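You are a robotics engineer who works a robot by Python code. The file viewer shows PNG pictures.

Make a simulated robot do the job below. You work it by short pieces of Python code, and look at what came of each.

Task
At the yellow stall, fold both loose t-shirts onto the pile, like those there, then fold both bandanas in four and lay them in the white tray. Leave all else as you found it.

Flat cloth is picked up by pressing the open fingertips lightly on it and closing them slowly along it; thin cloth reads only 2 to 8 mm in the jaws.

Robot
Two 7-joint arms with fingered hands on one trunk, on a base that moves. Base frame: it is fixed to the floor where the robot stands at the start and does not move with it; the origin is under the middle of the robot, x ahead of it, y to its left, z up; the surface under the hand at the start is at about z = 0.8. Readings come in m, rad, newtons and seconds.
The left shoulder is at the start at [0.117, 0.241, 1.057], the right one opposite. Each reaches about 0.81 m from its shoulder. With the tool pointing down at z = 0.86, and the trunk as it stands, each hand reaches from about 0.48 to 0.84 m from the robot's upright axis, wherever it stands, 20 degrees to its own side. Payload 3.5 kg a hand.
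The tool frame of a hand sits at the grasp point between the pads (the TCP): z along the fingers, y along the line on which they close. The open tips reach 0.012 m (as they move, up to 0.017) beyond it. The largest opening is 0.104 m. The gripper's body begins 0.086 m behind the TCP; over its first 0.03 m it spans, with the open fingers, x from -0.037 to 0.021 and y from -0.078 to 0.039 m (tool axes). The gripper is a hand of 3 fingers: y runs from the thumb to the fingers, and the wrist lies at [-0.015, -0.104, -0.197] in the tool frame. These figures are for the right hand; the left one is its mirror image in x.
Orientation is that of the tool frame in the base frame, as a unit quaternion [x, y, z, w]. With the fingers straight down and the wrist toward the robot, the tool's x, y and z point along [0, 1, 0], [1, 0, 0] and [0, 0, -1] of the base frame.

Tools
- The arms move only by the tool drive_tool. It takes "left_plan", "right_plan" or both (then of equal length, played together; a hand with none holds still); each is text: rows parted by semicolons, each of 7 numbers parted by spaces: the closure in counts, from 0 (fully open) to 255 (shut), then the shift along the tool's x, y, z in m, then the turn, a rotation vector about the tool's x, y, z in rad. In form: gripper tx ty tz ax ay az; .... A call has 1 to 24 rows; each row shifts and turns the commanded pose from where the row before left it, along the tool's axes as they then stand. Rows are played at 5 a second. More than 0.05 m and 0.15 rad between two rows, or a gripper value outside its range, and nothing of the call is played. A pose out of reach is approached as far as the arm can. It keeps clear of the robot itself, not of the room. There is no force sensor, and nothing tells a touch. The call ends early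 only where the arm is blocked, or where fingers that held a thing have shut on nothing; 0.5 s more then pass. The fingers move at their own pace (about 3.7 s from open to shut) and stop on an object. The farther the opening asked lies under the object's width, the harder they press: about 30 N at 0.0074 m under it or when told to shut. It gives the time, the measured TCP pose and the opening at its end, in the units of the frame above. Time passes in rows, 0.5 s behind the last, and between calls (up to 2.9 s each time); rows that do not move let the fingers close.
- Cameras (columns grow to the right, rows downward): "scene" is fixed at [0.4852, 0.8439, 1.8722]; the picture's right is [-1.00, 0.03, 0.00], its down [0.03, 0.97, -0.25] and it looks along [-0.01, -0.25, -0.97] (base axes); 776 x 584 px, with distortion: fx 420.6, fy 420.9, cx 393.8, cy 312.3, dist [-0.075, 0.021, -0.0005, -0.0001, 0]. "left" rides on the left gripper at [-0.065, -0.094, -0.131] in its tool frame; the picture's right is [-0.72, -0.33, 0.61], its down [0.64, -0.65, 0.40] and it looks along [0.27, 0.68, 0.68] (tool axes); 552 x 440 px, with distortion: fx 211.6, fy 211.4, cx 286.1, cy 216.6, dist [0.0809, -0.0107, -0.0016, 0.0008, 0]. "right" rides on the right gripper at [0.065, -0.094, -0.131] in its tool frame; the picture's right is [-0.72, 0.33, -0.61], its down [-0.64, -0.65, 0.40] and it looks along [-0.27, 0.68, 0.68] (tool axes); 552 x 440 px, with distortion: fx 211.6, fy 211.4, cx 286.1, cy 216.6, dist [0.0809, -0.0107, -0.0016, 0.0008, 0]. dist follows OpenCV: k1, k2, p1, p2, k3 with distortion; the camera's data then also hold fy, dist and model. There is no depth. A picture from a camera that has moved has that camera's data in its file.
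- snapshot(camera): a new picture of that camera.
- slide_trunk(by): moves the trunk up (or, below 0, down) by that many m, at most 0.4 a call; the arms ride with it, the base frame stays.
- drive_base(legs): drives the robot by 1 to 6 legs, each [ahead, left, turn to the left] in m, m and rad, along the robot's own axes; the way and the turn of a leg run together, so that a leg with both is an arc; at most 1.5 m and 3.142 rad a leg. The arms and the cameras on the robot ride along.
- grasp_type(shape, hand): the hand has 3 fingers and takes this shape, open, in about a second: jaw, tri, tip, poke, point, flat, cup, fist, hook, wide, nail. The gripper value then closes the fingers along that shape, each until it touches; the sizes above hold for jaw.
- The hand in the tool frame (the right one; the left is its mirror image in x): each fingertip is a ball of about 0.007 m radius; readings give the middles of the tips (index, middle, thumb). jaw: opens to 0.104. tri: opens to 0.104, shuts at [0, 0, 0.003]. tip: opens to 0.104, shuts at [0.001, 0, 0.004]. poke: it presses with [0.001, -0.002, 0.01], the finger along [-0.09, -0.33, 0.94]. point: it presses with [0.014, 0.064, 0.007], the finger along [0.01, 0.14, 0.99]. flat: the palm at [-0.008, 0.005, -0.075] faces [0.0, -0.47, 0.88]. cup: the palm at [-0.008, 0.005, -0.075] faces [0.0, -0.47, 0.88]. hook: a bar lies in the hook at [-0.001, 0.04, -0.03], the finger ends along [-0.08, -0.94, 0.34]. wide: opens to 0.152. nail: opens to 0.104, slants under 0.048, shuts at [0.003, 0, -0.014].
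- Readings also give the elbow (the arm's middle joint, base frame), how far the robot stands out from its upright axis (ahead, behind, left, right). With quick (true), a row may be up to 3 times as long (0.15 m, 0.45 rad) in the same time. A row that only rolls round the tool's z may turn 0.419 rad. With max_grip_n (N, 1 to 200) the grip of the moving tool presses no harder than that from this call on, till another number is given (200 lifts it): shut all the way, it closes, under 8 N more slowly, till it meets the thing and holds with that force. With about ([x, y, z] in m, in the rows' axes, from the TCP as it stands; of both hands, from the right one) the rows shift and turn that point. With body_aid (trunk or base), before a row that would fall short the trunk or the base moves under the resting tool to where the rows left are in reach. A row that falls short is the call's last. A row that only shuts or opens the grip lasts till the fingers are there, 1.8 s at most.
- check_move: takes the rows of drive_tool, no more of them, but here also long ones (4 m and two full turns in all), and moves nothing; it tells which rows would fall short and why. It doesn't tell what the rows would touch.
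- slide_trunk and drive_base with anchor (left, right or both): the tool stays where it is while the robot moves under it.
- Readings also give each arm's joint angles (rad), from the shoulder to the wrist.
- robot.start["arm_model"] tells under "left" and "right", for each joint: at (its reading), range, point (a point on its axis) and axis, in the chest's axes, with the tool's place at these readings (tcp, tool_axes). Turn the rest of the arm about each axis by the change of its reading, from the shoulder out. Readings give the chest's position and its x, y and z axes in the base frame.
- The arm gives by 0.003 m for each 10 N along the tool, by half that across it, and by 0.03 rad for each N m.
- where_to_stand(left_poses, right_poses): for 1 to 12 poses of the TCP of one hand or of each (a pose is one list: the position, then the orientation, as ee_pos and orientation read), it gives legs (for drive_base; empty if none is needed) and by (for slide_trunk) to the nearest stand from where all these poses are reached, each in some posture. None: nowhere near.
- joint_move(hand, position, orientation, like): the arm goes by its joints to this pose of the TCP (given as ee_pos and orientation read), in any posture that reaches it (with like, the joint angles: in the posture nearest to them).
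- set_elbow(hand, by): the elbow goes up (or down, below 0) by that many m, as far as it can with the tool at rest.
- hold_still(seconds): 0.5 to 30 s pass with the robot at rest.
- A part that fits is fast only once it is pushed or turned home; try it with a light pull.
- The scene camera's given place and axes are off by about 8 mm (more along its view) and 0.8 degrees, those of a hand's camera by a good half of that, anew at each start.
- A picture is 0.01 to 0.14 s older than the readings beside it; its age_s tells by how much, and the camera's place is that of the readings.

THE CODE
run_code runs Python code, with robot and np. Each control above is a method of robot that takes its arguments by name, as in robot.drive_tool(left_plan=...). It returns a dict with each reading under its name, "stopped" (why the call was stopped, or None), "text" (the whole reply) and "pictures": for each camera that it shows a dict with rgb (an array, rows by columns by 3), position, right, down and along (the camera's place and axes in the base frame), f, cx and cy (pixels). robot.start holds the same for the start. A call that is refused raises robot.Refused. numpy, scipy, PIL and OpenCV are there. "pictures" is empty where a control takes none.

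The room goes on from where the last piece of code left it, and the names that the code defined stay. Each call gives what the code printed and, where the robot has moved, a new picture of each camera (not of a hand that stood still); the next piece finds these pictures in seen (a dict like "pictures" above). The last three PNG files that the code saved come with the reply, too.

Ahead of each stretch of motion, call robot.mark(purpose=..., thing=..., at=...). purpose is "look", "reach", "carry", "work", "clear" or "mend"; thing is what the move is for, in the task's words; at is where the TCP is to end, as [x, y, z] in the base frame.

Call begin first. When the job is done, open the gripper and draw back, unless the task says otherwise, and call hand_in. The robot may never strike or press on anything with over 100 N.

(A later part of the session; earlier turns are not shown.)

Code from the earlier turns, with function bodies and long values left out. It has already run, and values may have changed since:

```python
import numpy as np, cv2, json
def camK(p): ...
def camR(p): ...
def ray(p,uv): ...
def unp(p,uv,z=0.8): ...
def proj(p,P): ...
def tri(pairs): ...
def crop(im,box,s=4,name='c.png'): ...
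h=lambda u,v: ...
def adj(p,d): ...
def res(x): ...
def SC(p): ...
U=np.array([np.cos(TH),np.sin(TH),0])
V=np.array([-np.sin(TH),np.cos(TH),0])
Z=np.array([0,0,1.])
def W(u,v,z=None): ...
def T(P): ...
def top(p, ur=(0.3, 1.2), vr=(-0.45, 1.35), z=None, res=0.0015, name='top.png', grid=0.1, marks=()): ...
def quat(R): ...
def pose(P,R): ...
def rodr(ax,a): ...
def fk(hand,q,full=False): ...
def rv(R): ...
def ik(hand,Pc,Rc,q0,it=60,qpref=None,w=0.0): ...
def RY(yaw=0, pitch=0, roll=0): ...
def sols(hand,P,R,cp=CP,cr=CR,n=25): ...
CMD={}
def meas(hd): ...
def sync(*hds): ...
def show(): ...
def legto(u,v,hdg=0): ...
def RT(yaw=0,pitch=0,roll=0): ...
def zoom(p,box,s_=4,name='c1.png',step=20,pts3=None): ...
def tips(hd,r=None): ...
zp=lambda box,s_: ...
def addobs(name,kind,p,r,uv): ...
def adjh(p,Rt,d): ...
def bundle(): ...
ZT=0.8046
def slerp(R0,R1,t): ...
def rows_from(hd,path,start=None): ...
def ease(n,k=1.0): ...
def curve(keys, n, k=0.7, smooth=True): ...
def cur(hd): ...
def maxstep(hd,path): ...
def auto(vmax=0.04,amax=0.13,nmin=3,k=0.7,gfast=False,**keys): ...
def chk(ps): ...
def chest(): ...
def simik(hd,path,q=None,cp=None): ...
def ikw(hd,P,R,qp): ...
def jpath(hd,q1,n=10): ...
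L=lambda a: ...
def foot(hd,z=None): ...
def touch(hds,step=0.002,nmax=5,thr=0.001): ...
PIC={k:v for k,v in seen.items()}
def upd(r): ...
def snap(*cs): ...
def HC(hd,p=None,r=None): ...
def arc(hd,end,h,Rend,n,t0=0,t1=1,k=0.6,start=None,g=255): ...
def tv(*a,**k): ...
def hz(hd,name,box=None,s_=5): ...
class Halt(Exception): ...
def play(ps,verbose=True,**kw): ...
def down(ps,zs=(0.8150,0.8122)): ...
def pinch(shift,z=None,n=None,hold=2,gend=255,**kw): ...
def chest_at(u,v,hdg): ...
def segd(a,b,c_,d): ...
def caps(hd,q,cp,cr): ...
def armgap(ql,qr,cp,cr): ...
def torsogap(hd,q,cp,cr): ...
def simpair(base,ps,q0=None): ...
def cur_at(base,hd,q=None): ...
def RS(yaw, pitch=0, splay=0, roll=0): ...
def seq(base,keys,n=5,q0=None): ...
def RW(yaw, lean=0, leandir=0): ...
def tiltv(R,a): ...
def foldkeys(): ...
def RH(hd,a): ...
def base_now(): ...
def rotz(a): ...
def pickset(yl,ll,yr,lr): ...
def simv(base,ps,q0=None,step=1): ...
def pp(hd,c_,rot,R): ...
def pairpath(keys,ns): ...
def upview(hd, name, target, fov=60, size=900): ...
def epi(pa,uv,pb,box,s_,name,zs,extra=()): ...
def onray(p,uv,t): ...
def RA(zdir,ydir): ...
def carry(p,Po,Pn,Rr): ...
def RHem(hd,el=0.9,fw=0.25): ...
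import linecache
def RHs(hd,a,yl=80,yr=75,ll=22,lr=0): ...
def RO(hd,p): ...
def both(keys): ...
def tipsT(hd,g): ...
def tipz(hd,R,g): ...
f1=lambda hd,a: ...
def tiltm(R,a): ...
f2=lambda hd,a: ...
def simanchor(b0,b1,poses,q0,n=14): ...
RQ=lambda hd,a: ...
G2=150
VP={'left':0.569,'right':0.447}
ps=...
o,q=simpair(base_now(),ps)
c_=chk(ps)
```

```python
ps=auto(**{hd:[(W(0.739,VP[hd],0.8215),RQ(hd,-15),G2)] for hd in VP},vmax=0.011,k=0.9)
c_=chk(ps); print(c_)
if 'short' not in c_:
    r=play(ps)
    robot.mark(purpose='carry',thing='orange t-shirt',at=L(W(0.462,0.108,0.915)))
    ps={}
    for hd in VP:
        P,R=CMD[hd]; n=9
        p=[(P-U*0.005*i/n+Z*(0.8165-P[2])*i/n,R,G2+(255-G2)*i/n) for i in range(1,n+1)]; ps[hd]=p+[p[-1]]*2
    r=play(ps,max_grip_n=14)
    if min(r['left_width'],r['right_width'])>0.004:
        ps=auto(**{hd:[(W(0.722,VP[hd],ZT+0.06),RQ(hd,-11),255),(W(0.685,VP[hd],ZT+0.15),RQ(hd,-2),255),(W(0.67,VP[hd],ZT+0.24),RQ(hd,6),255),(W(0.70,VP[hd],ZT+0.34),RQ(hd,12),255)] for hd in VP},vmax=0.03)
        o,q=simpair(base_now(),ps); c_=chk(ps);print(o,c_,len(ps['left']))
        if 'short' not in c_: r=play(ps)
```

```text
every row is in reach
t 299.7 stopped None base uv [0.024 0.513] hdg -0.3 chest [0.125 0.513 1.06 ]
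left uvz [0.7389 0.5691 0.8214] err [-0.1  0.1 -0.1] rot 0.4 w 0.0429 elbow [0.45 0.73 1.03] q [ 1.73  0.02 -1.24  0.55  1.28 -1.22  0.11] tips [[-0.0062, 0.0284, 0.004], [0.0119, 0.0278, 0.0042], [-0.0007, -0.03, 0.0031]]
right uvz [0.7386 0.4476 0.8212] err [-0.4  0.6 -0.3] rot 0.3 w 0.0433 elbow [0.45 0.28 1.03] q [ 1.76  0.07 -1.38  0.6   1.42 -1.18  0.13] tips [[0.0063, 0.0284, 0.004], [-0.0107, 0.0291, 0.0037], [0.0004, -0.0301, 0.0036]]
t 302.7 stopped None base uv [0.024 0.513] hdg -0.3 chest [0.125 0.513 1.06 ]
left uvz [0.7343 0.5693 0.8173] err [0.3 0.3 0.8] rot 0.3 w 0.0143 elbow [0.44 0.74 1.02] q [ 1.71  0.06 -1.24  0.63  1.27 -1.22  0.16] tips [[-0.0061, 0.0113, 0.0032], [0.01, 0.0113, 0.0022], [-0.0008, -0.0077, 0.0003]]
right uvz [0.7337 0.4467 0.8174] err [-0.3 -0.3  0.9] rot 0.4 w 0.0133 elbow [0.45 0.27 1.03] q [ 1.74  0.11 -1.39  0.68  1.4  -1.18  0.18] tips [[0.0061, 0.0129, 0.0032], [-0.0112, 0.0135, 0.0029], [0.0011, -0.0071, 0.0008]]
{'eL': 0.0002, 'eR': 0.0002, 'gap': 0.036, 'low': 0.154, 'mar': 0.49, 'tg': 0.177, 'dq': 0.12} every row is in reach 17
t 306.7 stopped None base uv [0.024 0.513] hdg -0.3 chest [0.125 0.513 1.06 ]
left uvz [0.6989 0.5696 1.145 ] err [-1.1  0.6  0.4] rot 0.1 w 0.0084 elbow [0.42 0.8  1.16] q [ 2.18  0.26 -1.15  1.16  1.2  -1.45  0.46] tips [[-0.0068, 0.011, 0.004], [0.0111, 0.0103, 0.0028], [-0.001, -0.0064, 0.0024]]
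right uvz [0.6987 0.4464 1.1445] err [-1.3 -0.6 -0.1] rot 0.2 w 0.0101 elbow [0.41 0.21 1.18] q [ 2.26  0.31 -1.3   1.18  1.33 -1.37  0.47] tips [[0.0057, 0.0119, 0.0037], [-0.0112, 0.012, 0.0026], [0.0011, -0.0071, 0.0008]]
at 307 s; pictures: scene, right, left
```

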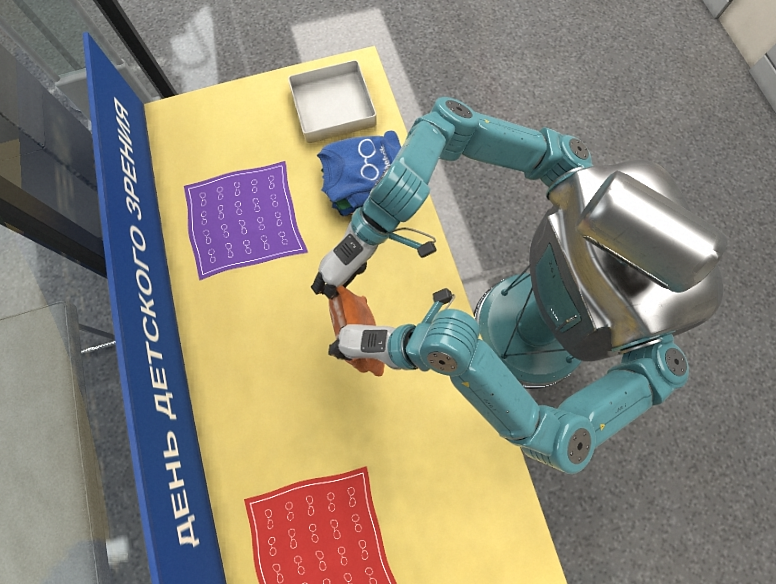

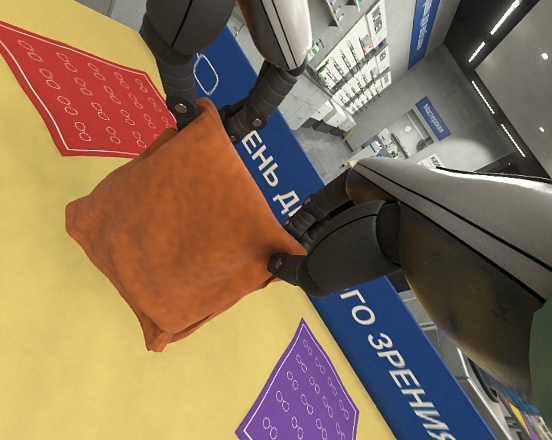

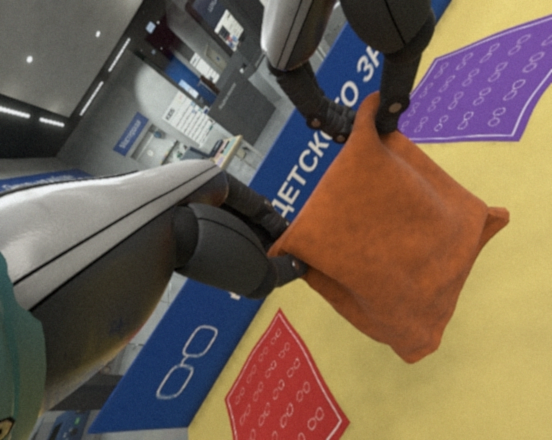

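```python
r=upd(robot.drive_base(legs=[legto(-0.06,0.045,0)])); sync(); show()
snap('left','right','scene')
zoom(HC('right'),(40,60,340,400),3,'c1.png'); zoom(HC('left'),(252,60,552,400),3,'c2.png')
zoom(SC(PIC['scene']),(280,60,430,230),6,'c3.png')
```

```text
t 310.8 stopped None base uv [-0.057  0.041] hdg -0.2 chest [0.042 0.043 1.06 ]
left uvz [0.6161 0.0993 1.1442] err [0. 0. 0.] rot 0.0 w 0.0084 elbow [0.34 0.33 1.16] q [ 2.18  0.26 -1.15  1.16  1.2  -1.45  0.46] tips [[-0.0068, 0.011, 0.004], [0.0111, 0.0103, 0.0028], [-0.001, -0.0064, 0.0024]]
right uvz [ 0.6154 -0.0239  1.1442] err [0. 0. 0.] rot 0.0 w 0.0101 elbow [ 0.33 -0.26  1.18] q [ 2.26  0.31 -1.3   1.18  1.33 -1.37  0.47] tips [[0.0057, 0.0119, 0.0037], [-0.0112, 0.012, 0.0026], [0.0011, -0.0071, 0.0008]]
at 311 s; pictures: scene, right, left, c1.png, c2.png, c3.png
```

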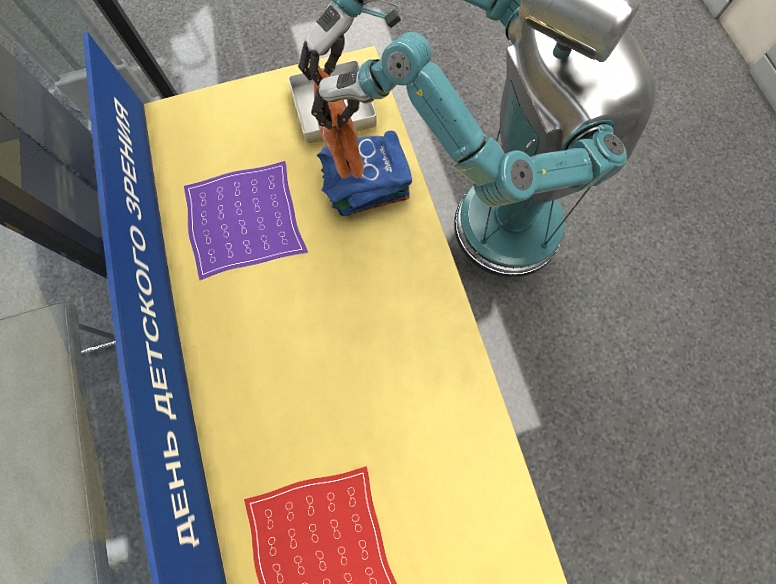

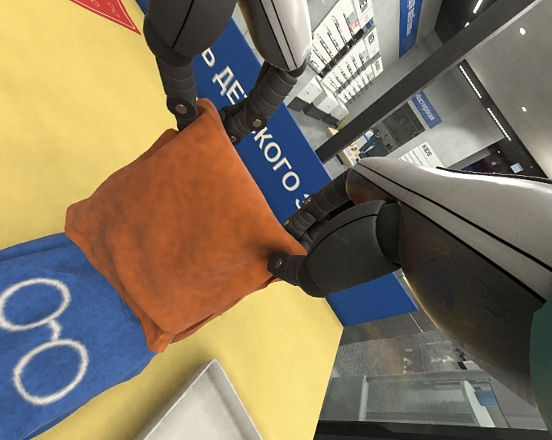

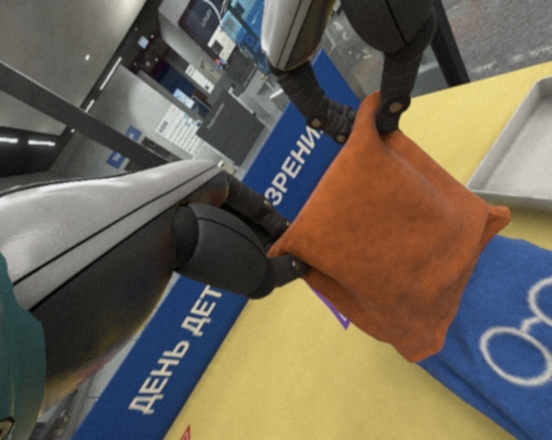

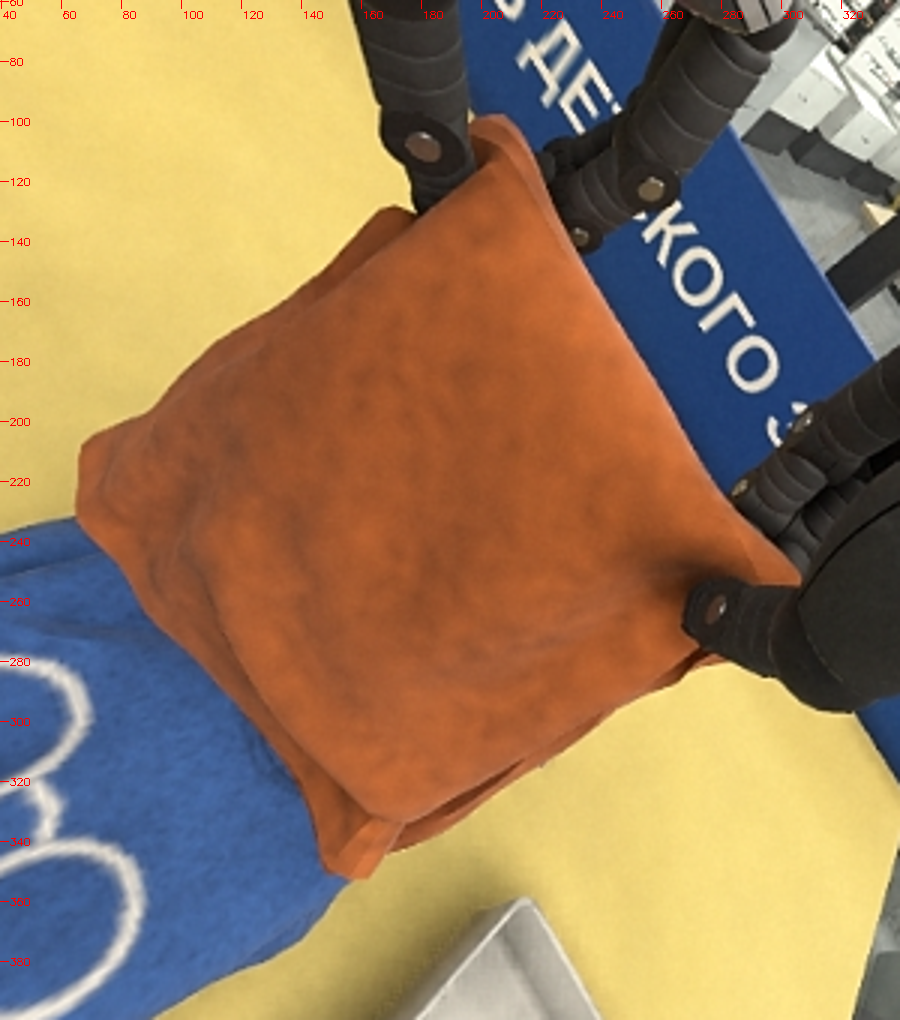

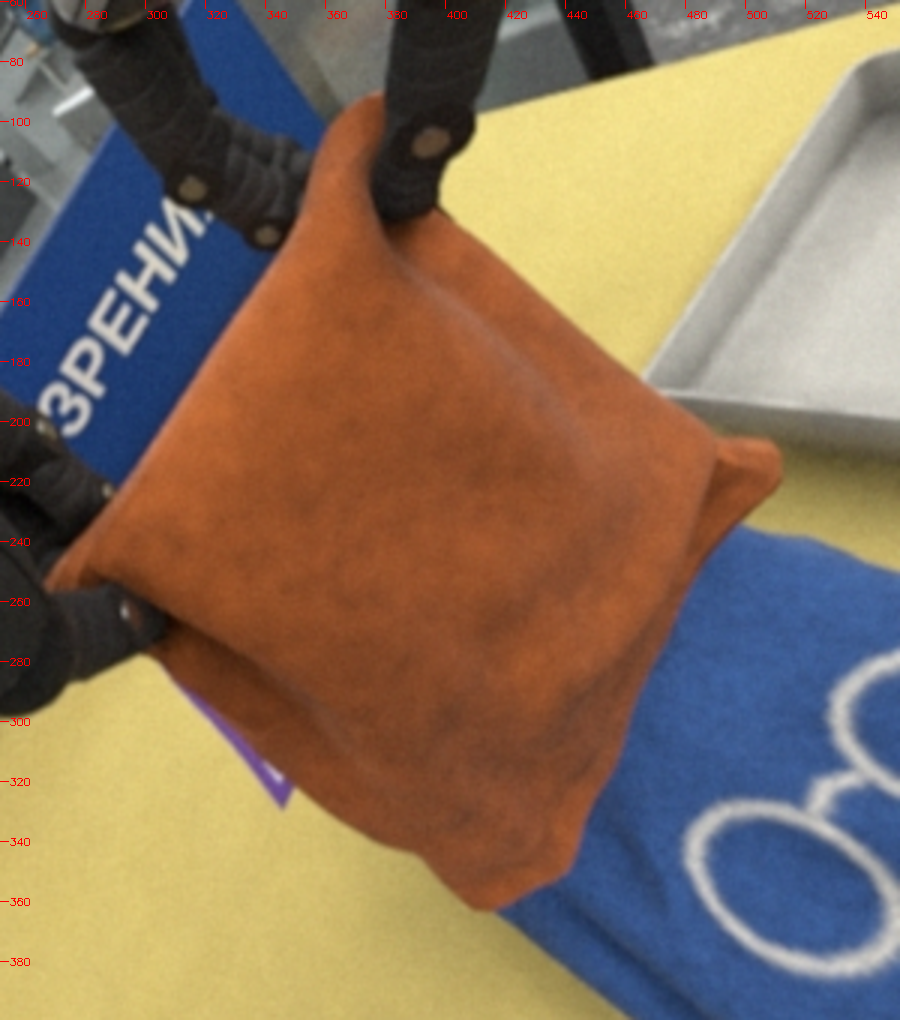

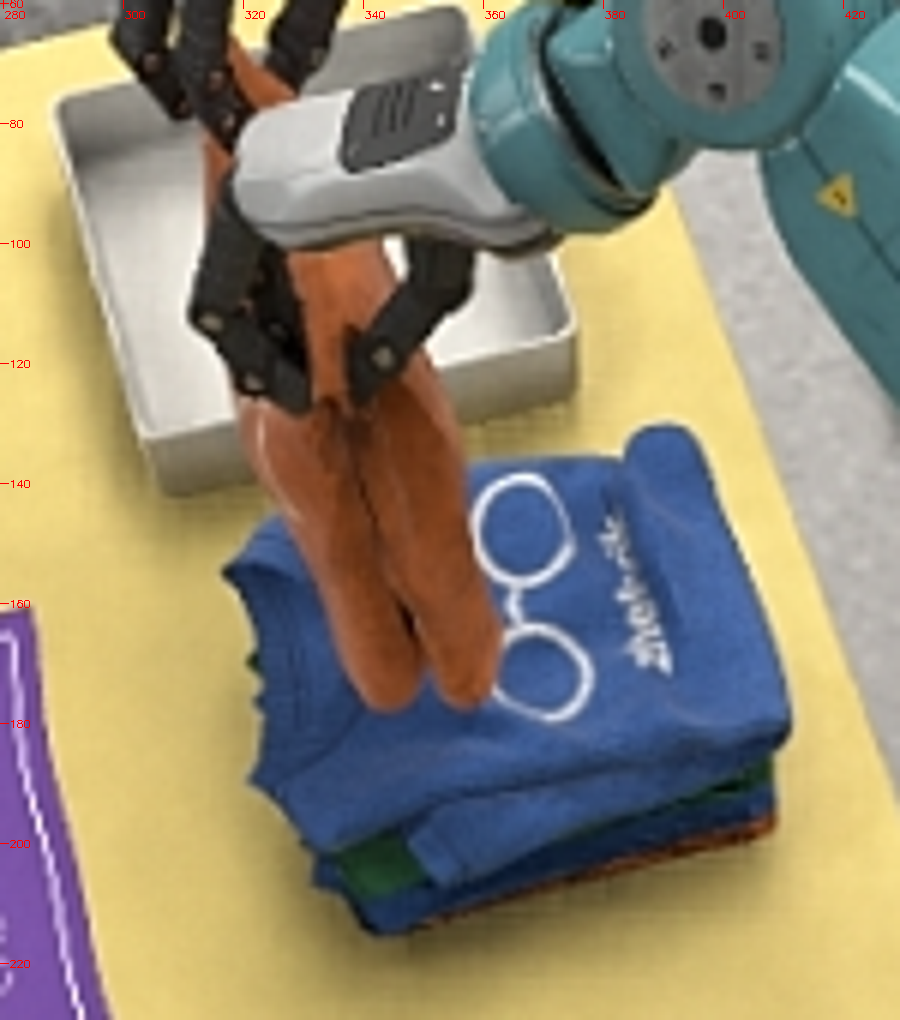

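```python
pr=HC('right'); pl=HC('left'); sc=SC(PIC['scene'])
for n_,(pa,pb) in dict(hemL=((66,231),(440,349)),hemL2=((67,208),(413,362)),hemR=((158,351),(511,212))).items():
    X,e=tri([(pr,pa),(pl,pb)]);print(n_,T(X).round(3),np.round(e,4))
z_=zp((280,60),6)
for n_,(pa,pb) in dict(g1=((35,305),z_(540,670)),g2=((51,372),z_(525,527))).items():
    X,e=tri([(pr,pa),(sc,pb)]);print(n_,T(X).round(3),np.round(e,4))
for xy,zz in(((385,712),0.95),((470,710),0.95),((300,850),0.88),((250,782),0.88),((225,572),0.88),((790,735),0.89),((690,430),0.895),((440,885),0.865),((375,932),0.81),((778,825),0.805)):
    print(xy,T(unp(sc,z_(*xy),zz)).round(3))
```

```text
hemL [0.566 0.102 0.984] [0. 0.]
hemL2 [0.58  0.13  0.975] [0.0008 0.0008]
hemR [ 0.572 -0.04   0.995] [0.0007 0.0007]
g1 [0.547 0.066 0.888] [0.0007 0.0007]
g2 [ 0.534 -0.003  0.895] [0.0014 0.0014]
(385, 712) [0.622 0.107 0.95 ]
(470, 710) [0.588 0.116 0.95 ]
(300, 850) [0.672 0.118 0.88 ]
(250, 782) [0.685 0.078 0.88 ]
(225, 572) [ 0.671 -0.031  0.88 ]
(790, 735) [0.45 0.13 0.89]
(690, 430) [ 0.449 -0.033  0.895]
(440, 885) [0.616 0.144 0.865]
(375, 932) [0.649 0.128 0.81 ]
(778, 825) [0.451 0.125 0.805]
at 311 s; pictures: none, as the robot has not moved
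```

```python
vc=0.044; VP={'left':vc+0.0615,'right':vc-0.0615}
kk=[(0.685,1.11,14),(0.705,1.047,17),(0.62,1.03,23),(0.55,0.99,30),(0.497,0.945,36)]
ps=pairpath({hd:[(W(u_,VP[hd],z_),RQ(hd,p_),255) for u_,z_,p_ in kk] for hd in VP},[4,4,5,4,5])
o,q=simpair(base_now(),ps); c_=chk(ps);print(o,c_,[maxstep(hd,ps[hd]) for hd in ps])
if 'short' not in c_ and o['gap']>0.015:
    r=play(ps); tv((0.38,0.75),(-0.15,0.25),0.0005,z=0.905)
```

```text
{'eL': 0.0, 'eR': 0.0, 'gap': 0.037, 'low': 0.161, 'mar': 0.15, 'tg': 0.11, 'dq': 0.16} every row is in reach [(np.float64(0.023343301180980956), np.float64(0.030543261909902454)), (np.float64(0.02360760036402292), np.float64(0.030543261909902454))]
t 316.0 stopped None base uv [-0.057  0.04 ] hdg -0.2 chest [0.041 0.043 1.06 ]
left uvz [0.4967 0.1053 0.9448] err [-0.3 -0.2 -0.2] rot 0.1 w 0.0086 elbow [0.32 0.44 1.02] q [ 1.68  0.63 -1.42  2.36  0.28 -1.52  1.17] tips [[-0.0076, 0.012, 0.0038], [0.0111, 0.0103, 0.0028], [-0.0007, -0.007, 0.0004]]
right uvz [ 0.4969 -0.0177  0.945 ] err [-0.1 -0.2  0. ] rot 0.1 w 0.0101 elbow [ 0.32 -0.35  1.06] q [ 1.85  0.63 -1.59  2.35  0.32 -1.48  1.3 ] tips [[0.0057, 0.0119, 0.0037], [-0.0112, 0.012, 0.0026], [0.0011, -0.0071, 0.0008]]
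at 316 s; pictures: scene, right, left, top.png
```

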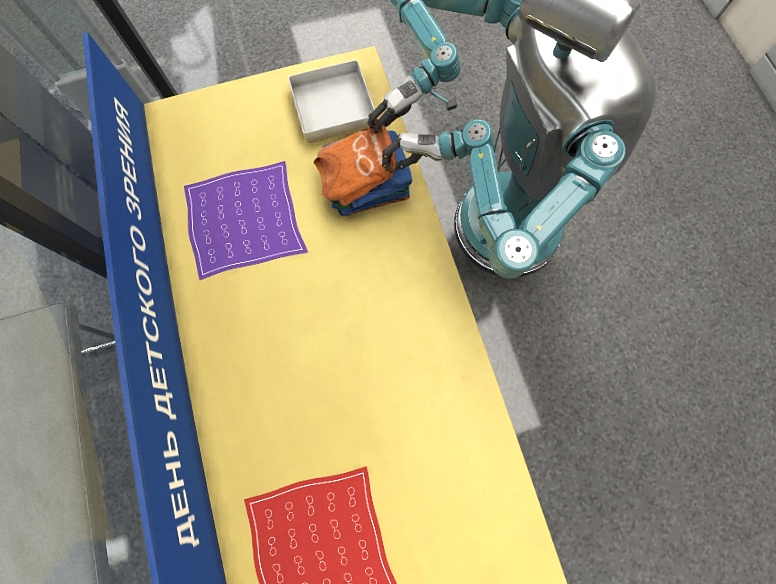

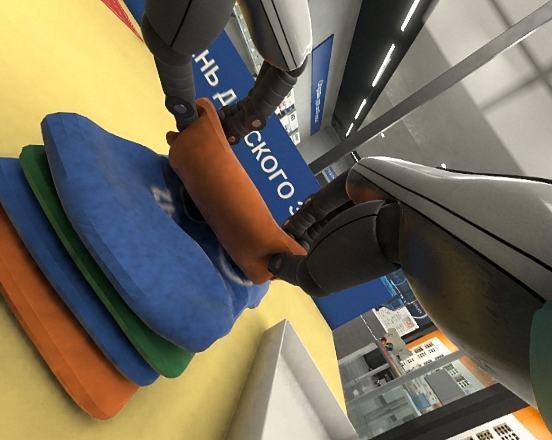

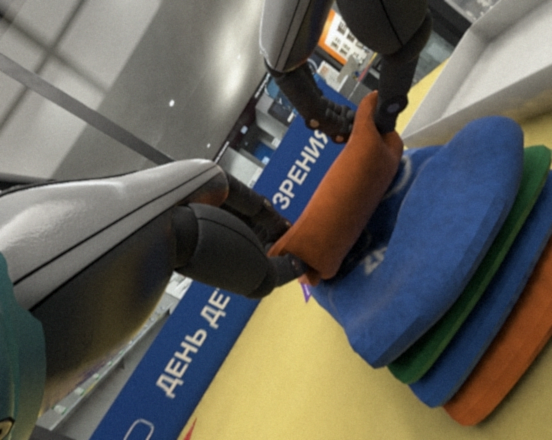

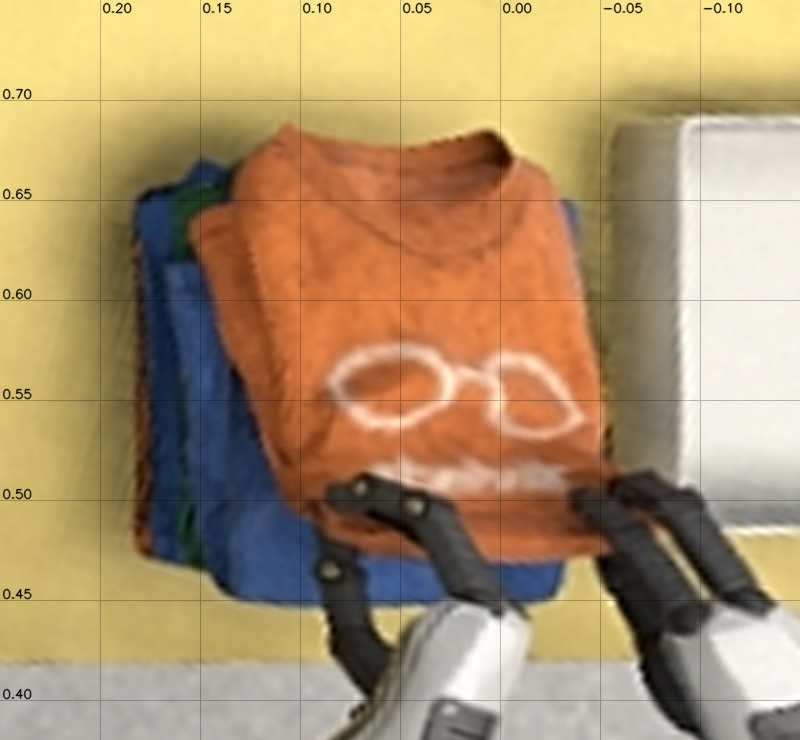

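```python
VP={'left':0.047+0.0615,'right':0.047-0.0615}
ps=pairpath({hd:[(W(0.469,VP[hd],0.925),RQ(hd,41),255)] for hd in VP},[4])
o,q=simpair(base_now(),ps); c_=chk(ps);print(o,c_)
if 'short' not in c_ and o['gap']>0.015:
    r=play(ps,verbose=False)
    robot.mark(purpose='clear',thing='orange t-shirt',at=L(W(0.44,0.108,1.0)))
    ps={}
    for hd in VP:
        P,R=CMD[hd]; p=[]
        for i in range(1,7): p.append((P+R[:,1]*0.0018*i-U*0.0008*i,R,255-17*i))
        Pe=p[-1][0]
        p+=curve([p[-1],(Pe-U*0.025+Z*0.003,RQ(hd,38),150),(Pe-U*0.04+Z*0.04,RQ(hd,28),150),(Pe-U*0.025+Z*0.085,RQ(hd,18),150)],9,k=0.5)
        ps[hd]=p
    o,q=simpair(base_now(),ps); c_=chk(ps);print(o,c_,[maxstep(hd,ps[hd]) for hd in ps])
    if 'short' not in c_ and o['gap']>0.015:
        r=play(ps); tv((0.38,0.75),(-0.15,0.25),0.0005,z=0.91)
```

```text
{'eL': 0.0, 'eR': 0.0, 'gap': 0.037, 'low': 0.126, 'mar': 0.04, 'tg': 0.084, 'dq': 0.06} every row is in reach
{'eL': 0.0211, 'eR': 0.0065, 'gap': 0.027, 'low': 0.127, 'mar': 0.02, 'tg': 0.049, 'dq': 0.16} left hand would fall short: row 8, 9 (row 8: joint 4 at its end (1 is at the shoulder); short by 0.005 m and 0.017 rad; another posture of the arm reaches the last pose; with body_aid the robot looks for a place from which the rows are in reach) [(np.float64(0.0163147502245992), np.float64(0.06164996445505096)), (np.float64(0.01631475022459931), np.float64(0.06164996445505095))]
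at 321 s; pictures: scene, right, left
```

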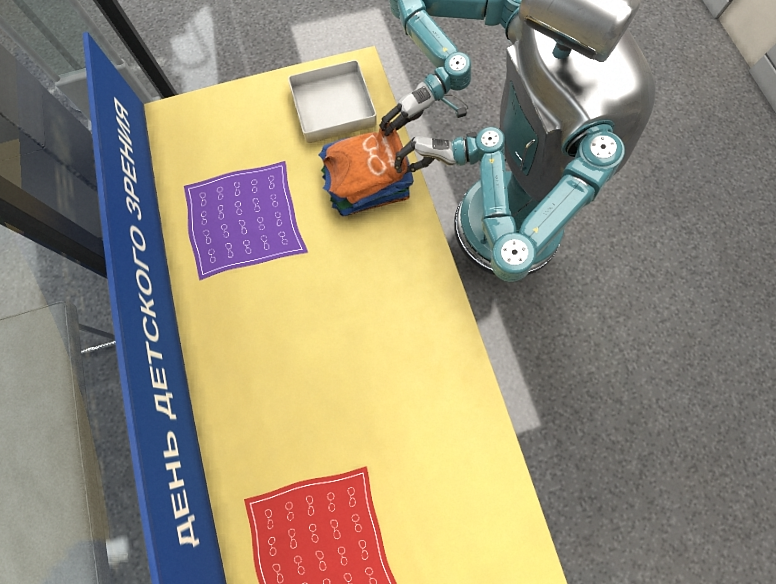

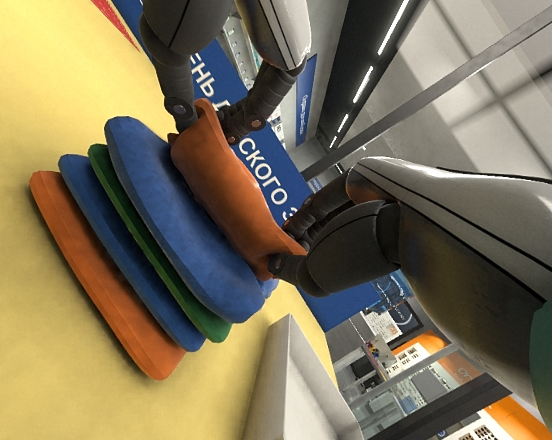

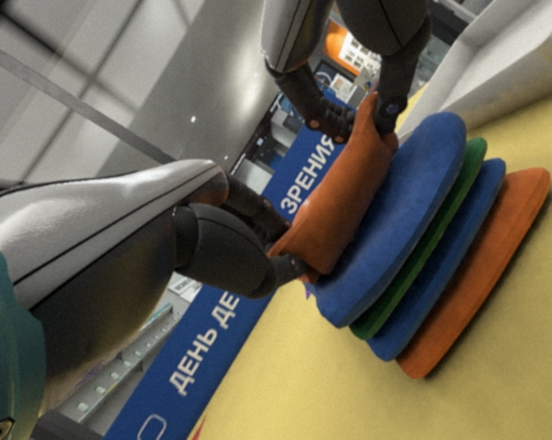

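```python
ps={}
for hd in VP:
    P,R=CMD[hd]; p=[]
    for i in range(1,7): p.append((P+R[:,1]*0.0018*i-U*0.0008*i,slerp(R,RQ(hd,34),i/6),255-17*i))
    Pe=p[-1][0]
    p+=curve([p[-1],(Pe-U*0.025+Z*0.004,RQ(hd,26),150),(Pe-U*0.04+Z*0.035,RQ(hd,16),150),(Pe-U*0.025+Z*0.085,RQ(hd,10),150)],9,k=0.5)
    ps[hd]=p
o,q=simpair(base_now(),ps); c_=chk(ps);print(o,c_,[maxstep(hd,ps[hd]) for hd in ps])
if 'short' not in c_ and o['gap']>0.015:
    r=play(ps); tv((0.38,0.75),(-0.15,0.25),0.0005,z=0.91)
```

```text
{'eL': 0.0002, 'eR': 0.0003, 'gap': 0.028, 'low': 0.13, 'mar': 0.04, 'tg': 0.07, 'dq': 0.15} every row is in reach [(np.float64(0.016572183988348255), np.float64(0.06950466995084262)), (np.float64(0.016572183988348255), np.float64(0.06950466995084262))]
t 327.5 stopped None base uv [-0.057  0.04 ] hdg -0.2 chest [0.041 0.043 1.06 ]
left uvz [0.4461 0.1041 1.0167] err [-0.6 -0.2  0.2] rot 0.4 w 0.0403 elbow [0.33 0.41 1.08] q [ 1.89  0.53 -1.09  2.17  1.11 -1.71  1.07] tips [[-0.0058, 0.0282, 0.0039], [0.0109, 0.0282, 0.0036], [-0.0003, -0.0291, 0.0035]]
right uvz [ 0.4463 -0.0109  1.017 ] err [-0.4 -0.6  0.5] rot 0.3 w 0.0412 elbow [ 0.33 -0.33  1.11] q [ 2.03  0.55 -1.23  2.15  1.17 -1.6   1.13] tips [[0.0063, 0.0277, 0.0042], [-0.011, 0.028, 0.0037], [-0.0003, -0.0294, 0.0032]]
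at 328 s; pictures: scene, right, left, top.png
```

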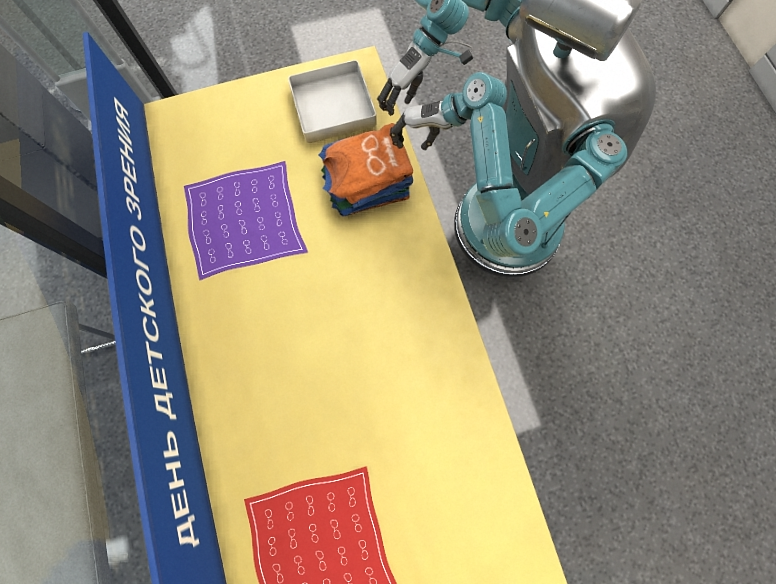

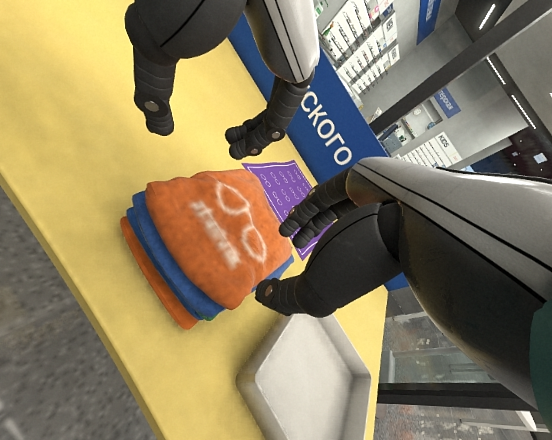

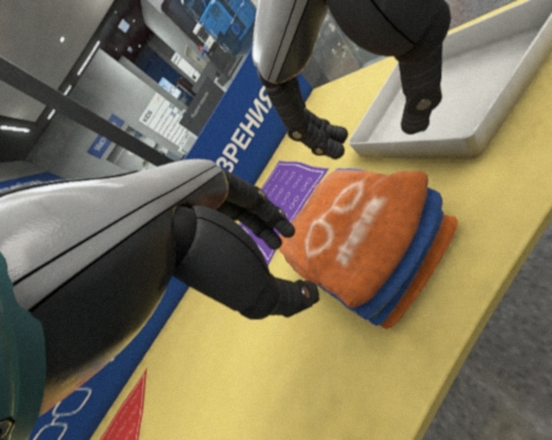

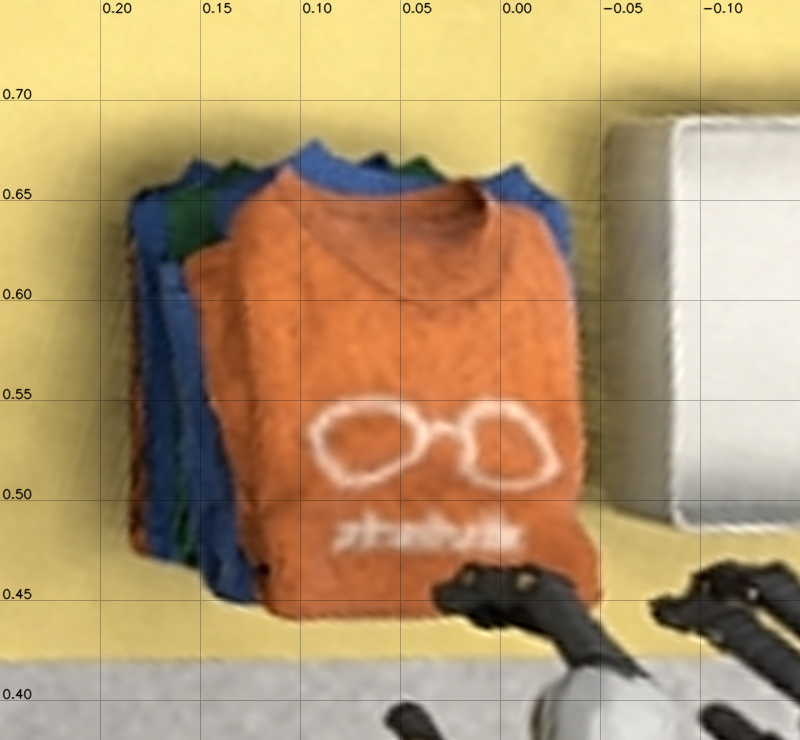

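```python
snap('scene','left','right'); pr=HC('right'); pl=HC('left'); sc=SC(PIC['scene'])
for n_,(pa,pb) in dict(g1=((231,199),(320,237)),g2=((251,240),(349,195))).items():
    X,e=tri([(pr,pa),(pl,pb)]);print(n_,T(X).round(3),np.round(e,4))
tv((0.72,1.12),(-0.15,0.26),0.0005,z=0.804)
upview('right','c1.png',W(0.55,0.047,0.89),fov=65,size=700)
```

```text
g1 [0.521 0.076 0.933] [0.0004 0.0004]
g2 [0.5   0.015 0.947] [0.0012 0.0012]
at 328 s; pictures: top.png, c1.png
```

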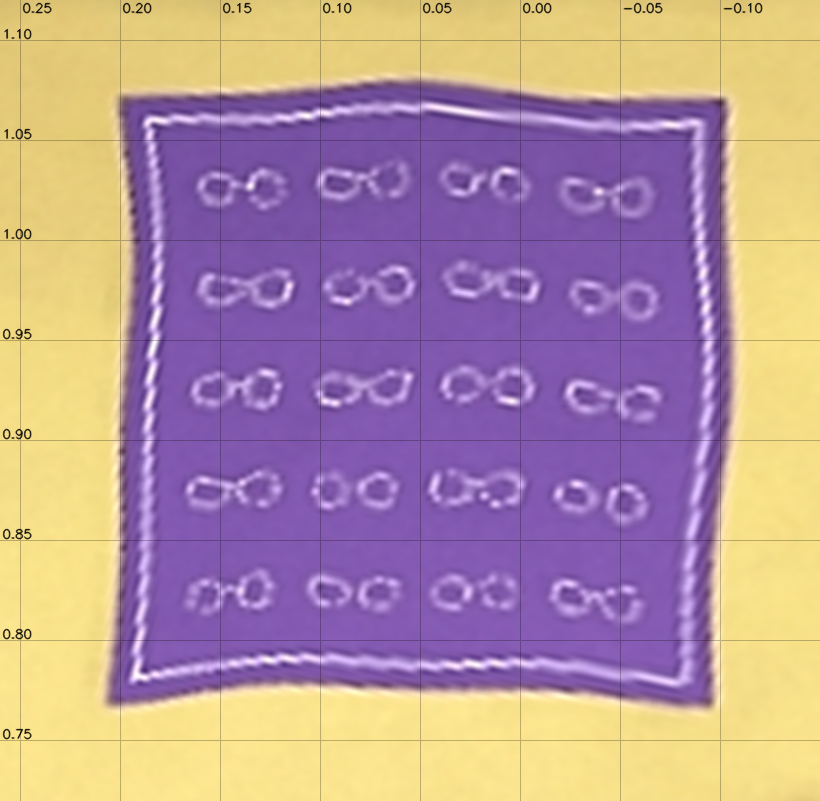

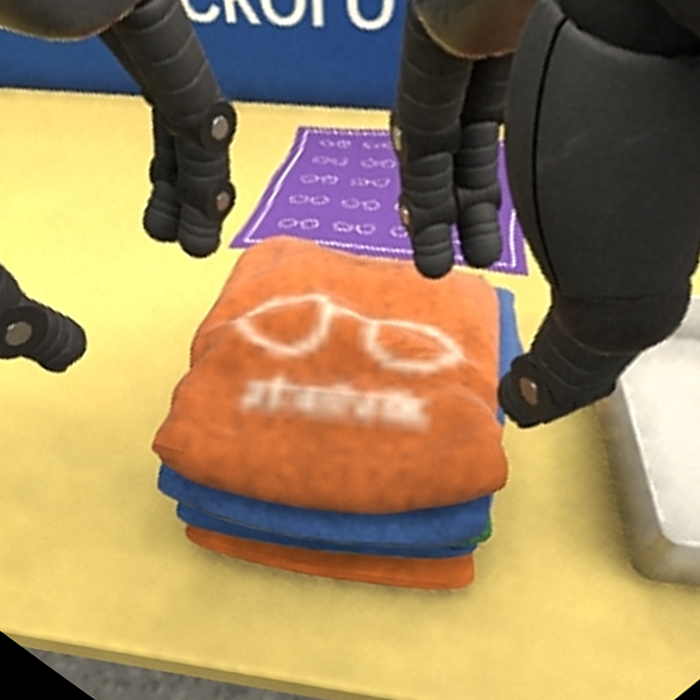

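```python
def sweep(cams,uc,vc,half=0.025,zs=np.arange(0.88,0.97,0.002)):
    g=np.linspace(-half,half,41); uu,vv=np.meshgrid(uc+g,vc+g); best=[]
    for z_ in zs:
        P=uu.reshape(-1,1)*U+vv.reshape(-1,1)*V+W(0,0,z_); ims=[]
        for p in cams:
            uv=proj(p,P).reshape(41,41,2).astype(np.float32)
            im=cv2.remap(p['rgb'][...,2].astype(np.float32),uv[...,0],uv[...,1],cv2.INTER_LINEAR); im=cv2.GaussianBlur(im,(0,0),1.5); im-=im.mean(); ims.append(im/(np.linalg.norm(im)+1e-6))
        best.append(np.mean([(ims[i]*ims[j]).sum() for i in range(len(ims)) for j in range(i)]))
    i=int(np.argmax(best)); return round(float(zs[i]),3),round(float(best[i]),2)
for uc,vc in((0.53,0.08),(0.53,0.045),(0.53,0.01),(0.485,0.07),(0.485,0.02)):
    print(uc,vc,sweep([pr,sc],uc,vc),sweep([pl,sc],uc,vc),sweep([pr,pl],uc,vc))
zoom(sc,(305,105,425,225),8,'c1.png')
```

```text
0.53 0.08 (0.924, 0.77) (0.926, 0.79) (0.928, 0.89)
0.53 0.045 (0.968, 0.54) (0.928, 0.62) (0.968, 0.95)
0.53 0.01 (0.968, 0.45) (0.92, 0.58) (0.928, 0.94)
0.485 0.07 (0.92, 0.9) (0.922, 0.91) (0.92, 0.98)
0.485 0.02 (0.922, 0.94) (0.922, 0.96) (0.926, 0.97)
at 328 s; pictures: c1.png
```

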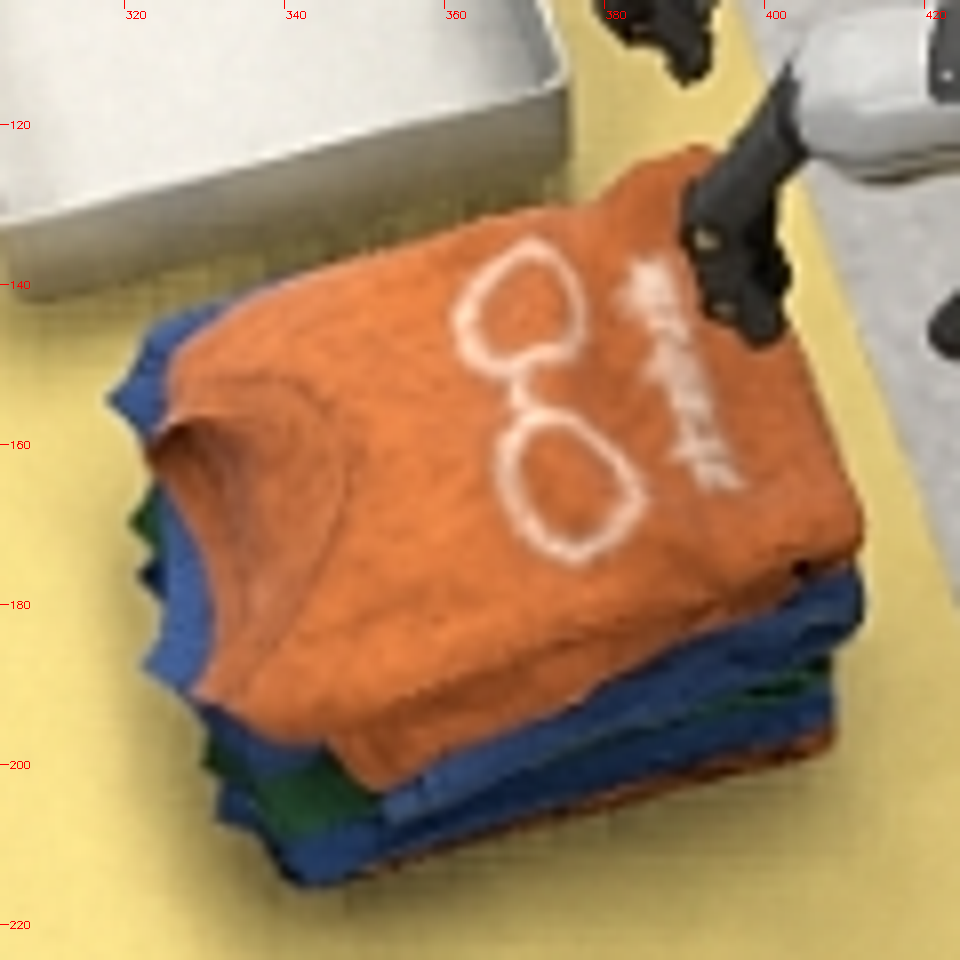

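```python
GB=185
robot.mark(purpose='reach',thing='purple bandana',at=L(W(0.921,0.180,0.812)))
r=upd(robot.drive_base(legs=[legto(0.155,0.046,0)])); sync(); show()
VB={'left':0.180,'right':-0.088}
ps=auto(left=[(W(0.80,0.16,0.985),RS(0,8,-8),GB),(W(0.90,VB['left'],0.89),RT(0,3),GB),(W(0.921,VB['left'],0.845),RT(0,1.5),GB)],right=[(W(0.80,-0.067,0.985),RS(0,8,8),GB),(W(0.90,VB['right'],0.89),RT(0,3),GB),(W(0.921,VB['right'],0.845),RT(0,1.5),GB)])
o,q=simpair(base_now(),ps); c_=chk(ps);print(o,c_,len(ps['left']))
if 'short' not in c_ and o['gap']>0.015:
    r=play(ps); snap('left','right')
    zoom(HC('right'),(100,80,420,380),3,'c1.png',pts3=np.r_[tips('right'),foot('right',0.804)])
    zoom(HC('left'),(170,80,490,380),3,'c2.png',pts3=np.r_[tips('left'),foot('left',0.804)])
    print(T(tips('left')).round(3),T(tips('right')).round(3))
```

```text
t 329.5 stopped None base uv [0.158 0.047] hdg 0.8 chest [0.257 0.051 1.06 ]
left uvz [0.661  0.1171 1.0163] err [0. 0. 0.] rot 0.0 w 0.0403 elbow [0.54 0.43 1.08] q [ 1.89  0.53 -1.09  2.17  1.11 -1.71  1.07] tips [[-0.0058, 0.0282, 0.0039], [0.0109, 0.0282, 0.0036], [-0.0003, -0.0291, 0.0035]]
right uvz [0.6624 0.0026 1.0167] err [0. 0. 0.] rot 0.0 w 0.0412 elbow [ 0.54 -0.32  1.11] q [ 2.02  0.55 -1.23  2.15  1.17 -1.6   1.13] tips [[0.0063, 0.0277, 0.0042], [-0.011, 0.028, 0.0037], [-0.0003, -0.0294, 0.0032]]
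{'eL': 0.0, 'eR': 0.0, 'gap': 0.035, 'low': 0.149, 'mar': 0.32, 'tg': 0.115, 'dq': 0.14} every row is in reach 13
t 333.1 stopped None base uv [0.159 0.047] hdg 0.8 chest [0.257 0.051 1.061]
left uvz [0.9202 0.1792 0.8448] err [-0.8 -0.8 -0.2] rot 0.2 w 0.0296 elbow [0.57 0.34 1.01] q [ 1.67  0.22 -1.23  0.92  0.84 -1.16  0.7 ] tips [[-0.0061, 0.0211, 0.0041], [0.0109, 0.021, 0.0039], [0.0002, -0.0229, 0.0029]]
right uvz [ 0.9212 -0.0877  0.8448] err [ 0.2  0.3 -0.2] rot 0.2 w 0.0298 elbow [ 0.57 -0.25  1.03] q [ 1.73  0.31 -1.39  0.97  0.96 -1.11  0.75] tips [[0.0057, 0.0199, 0.0043], [-0.0108, 0.0205, 0.0036], [0.0006, -0.0229, 0.0034]]
[[0.941 0.173 0.841]
 [0.941 0.19  0.842]
 [0.897 0.179 0.841]] [[ 0.941 -0.082  0.841]
 [ 0.942 -0.099  0.842]
 [ 0.898 -0.087  0.841]]
at 333 s; pictures: scene, right, left, c1.png, c2.png
```

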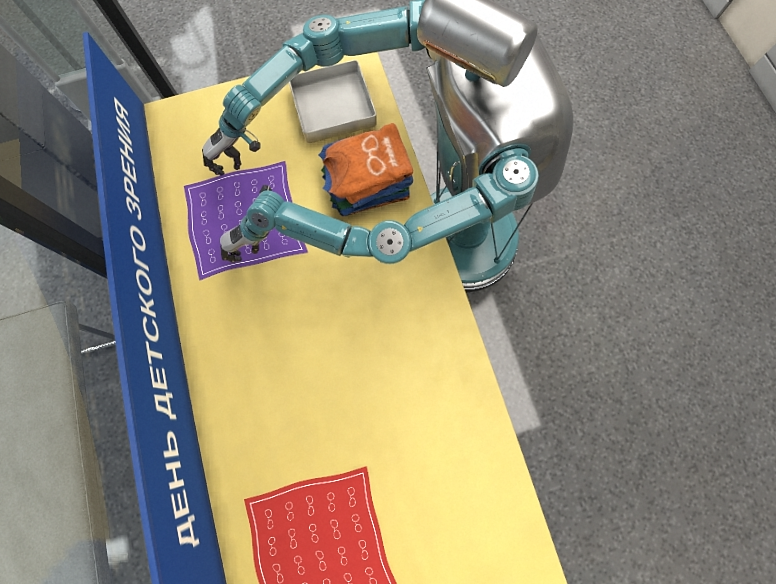

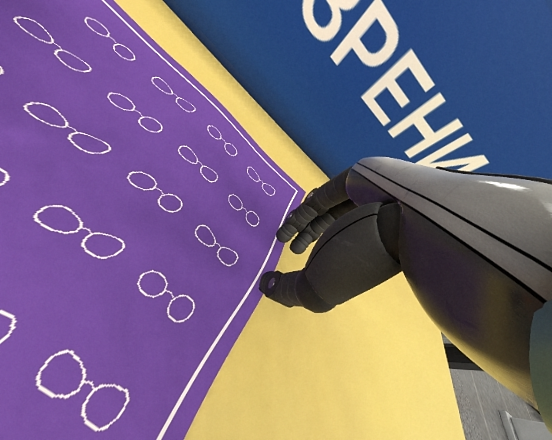

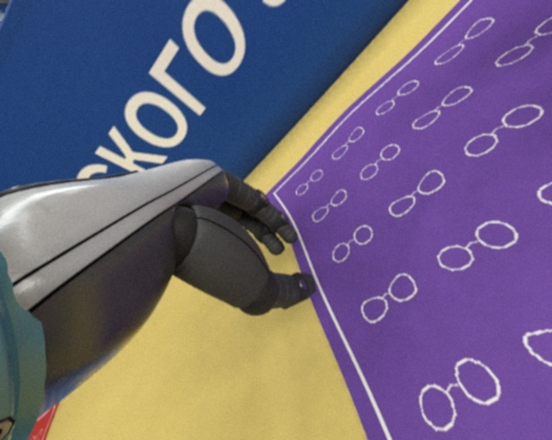

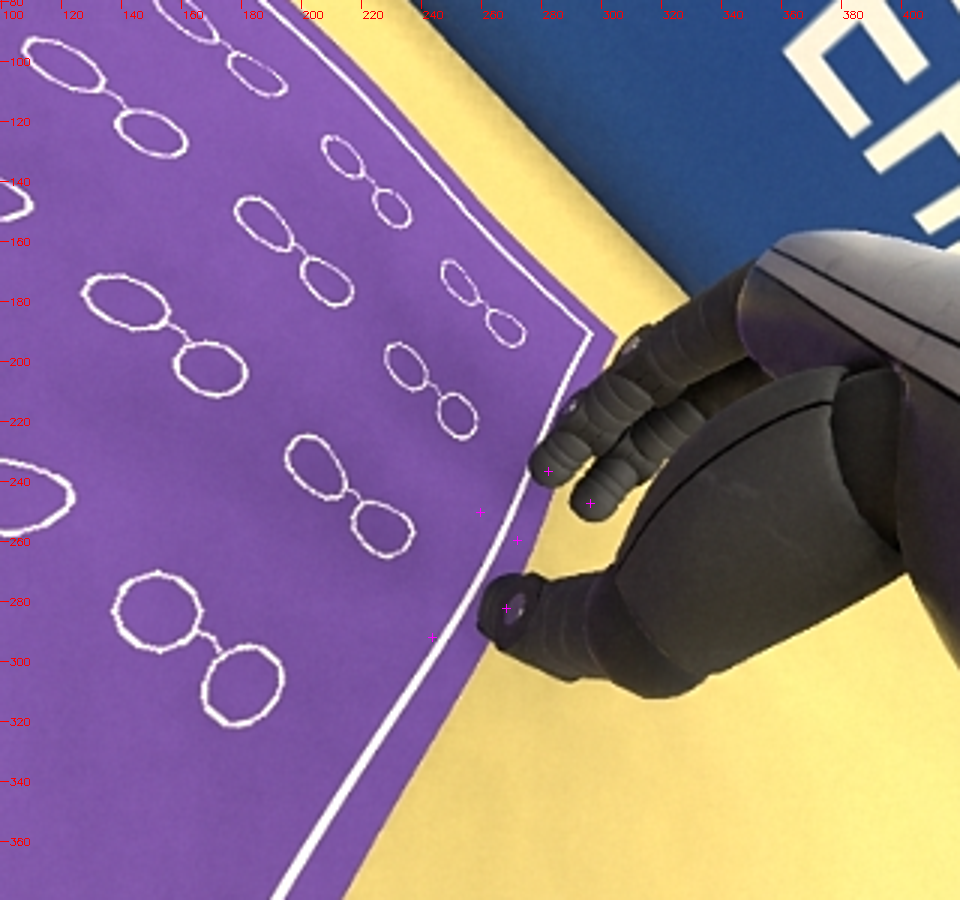

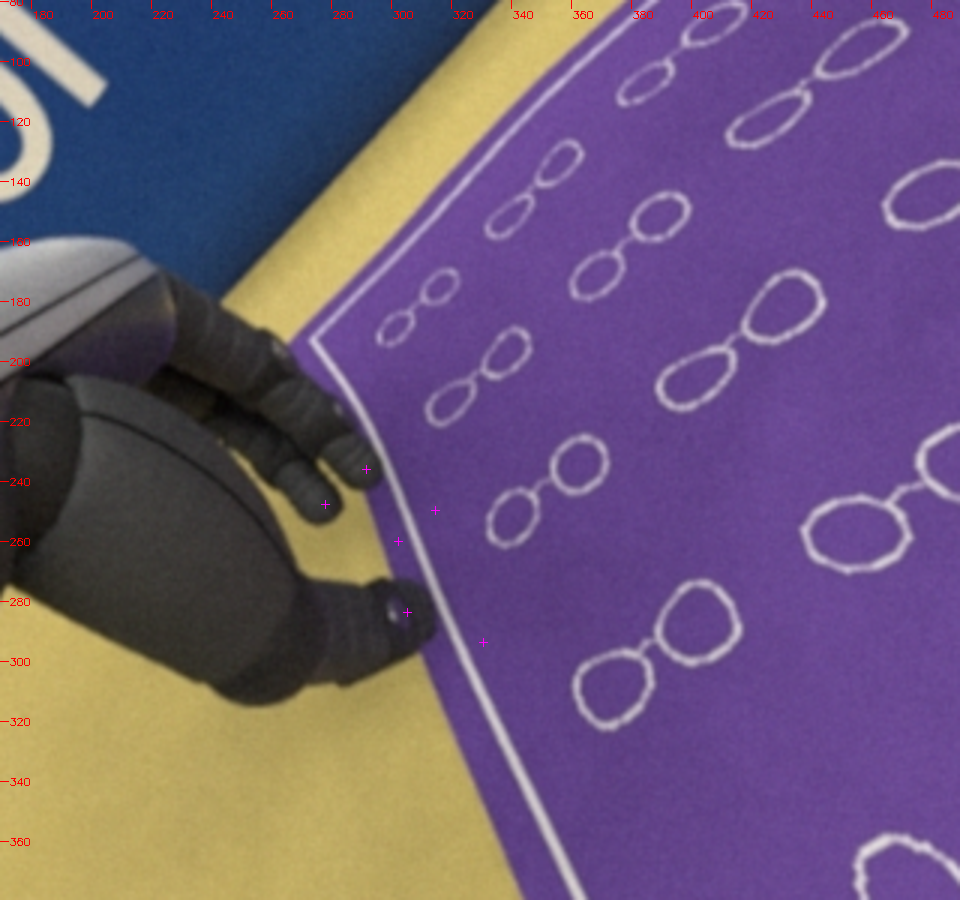

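```python
print(T(unp(HC('right'),(216,244.5),0.8035)).round(4),T(unp(HC('left'),(351,241),0.8035)).round(4),T(unp(HC('right'),(297,191),0.8035)).round(4),T(unp(HC('left'),(274,193),0.8035)).round(4))
ps=down(auto(left=[(W(0.9225,0.181,0.821),RT(0,1.2),GB)],right=[(W(0.920,-0.087,0.821),RT(0,1.2),GB)],vmax=0.012,k=0.9),zs=(0.8160,0.8130,0.8113))
r=play(ps)
```

```text
[ 0.9184 -0.0447  0.8035] [0.9251 0.1398 0.8035] [ 1.0569 -0.0899  0.8035] [1.0579 0.1864 0.8035]
t 334.6 stopped None base uv [0.159 0.047] hdg 0.8 chest [0.256 0.051 1.061]
left uvz [0.9214 0.1806 0.8128] err [-1.1 -0.4  1.5] rot 0.1 w 0.0298 elbow [0.57 0.33 1.  ] q [ 1.62  0.21 -1.24  0.87  0.81 -1.1   0.68] tips [[-0.0061, 0.0211, 0.0041], [0.0109, 0.021, 0.0039], [0.0002, -0.0229, 0.0029]]
right uvz [ 0.9203 -0.0864  0.8127] err [0.3 0.6 1.4] rot 0.2 w 0.03 elbow [ 0.57 -0.25  1.01] q [ 1.68  0.3  -1.4   0.94  0.93 -1.06  0.76] tips [[0.0057, 0.0199, 0.0043], [-0.0108, 0.0205, 0.0036], [0.0006, -0.0229, 0.0034]]
at 335 s; pictures: scene, right, left
```

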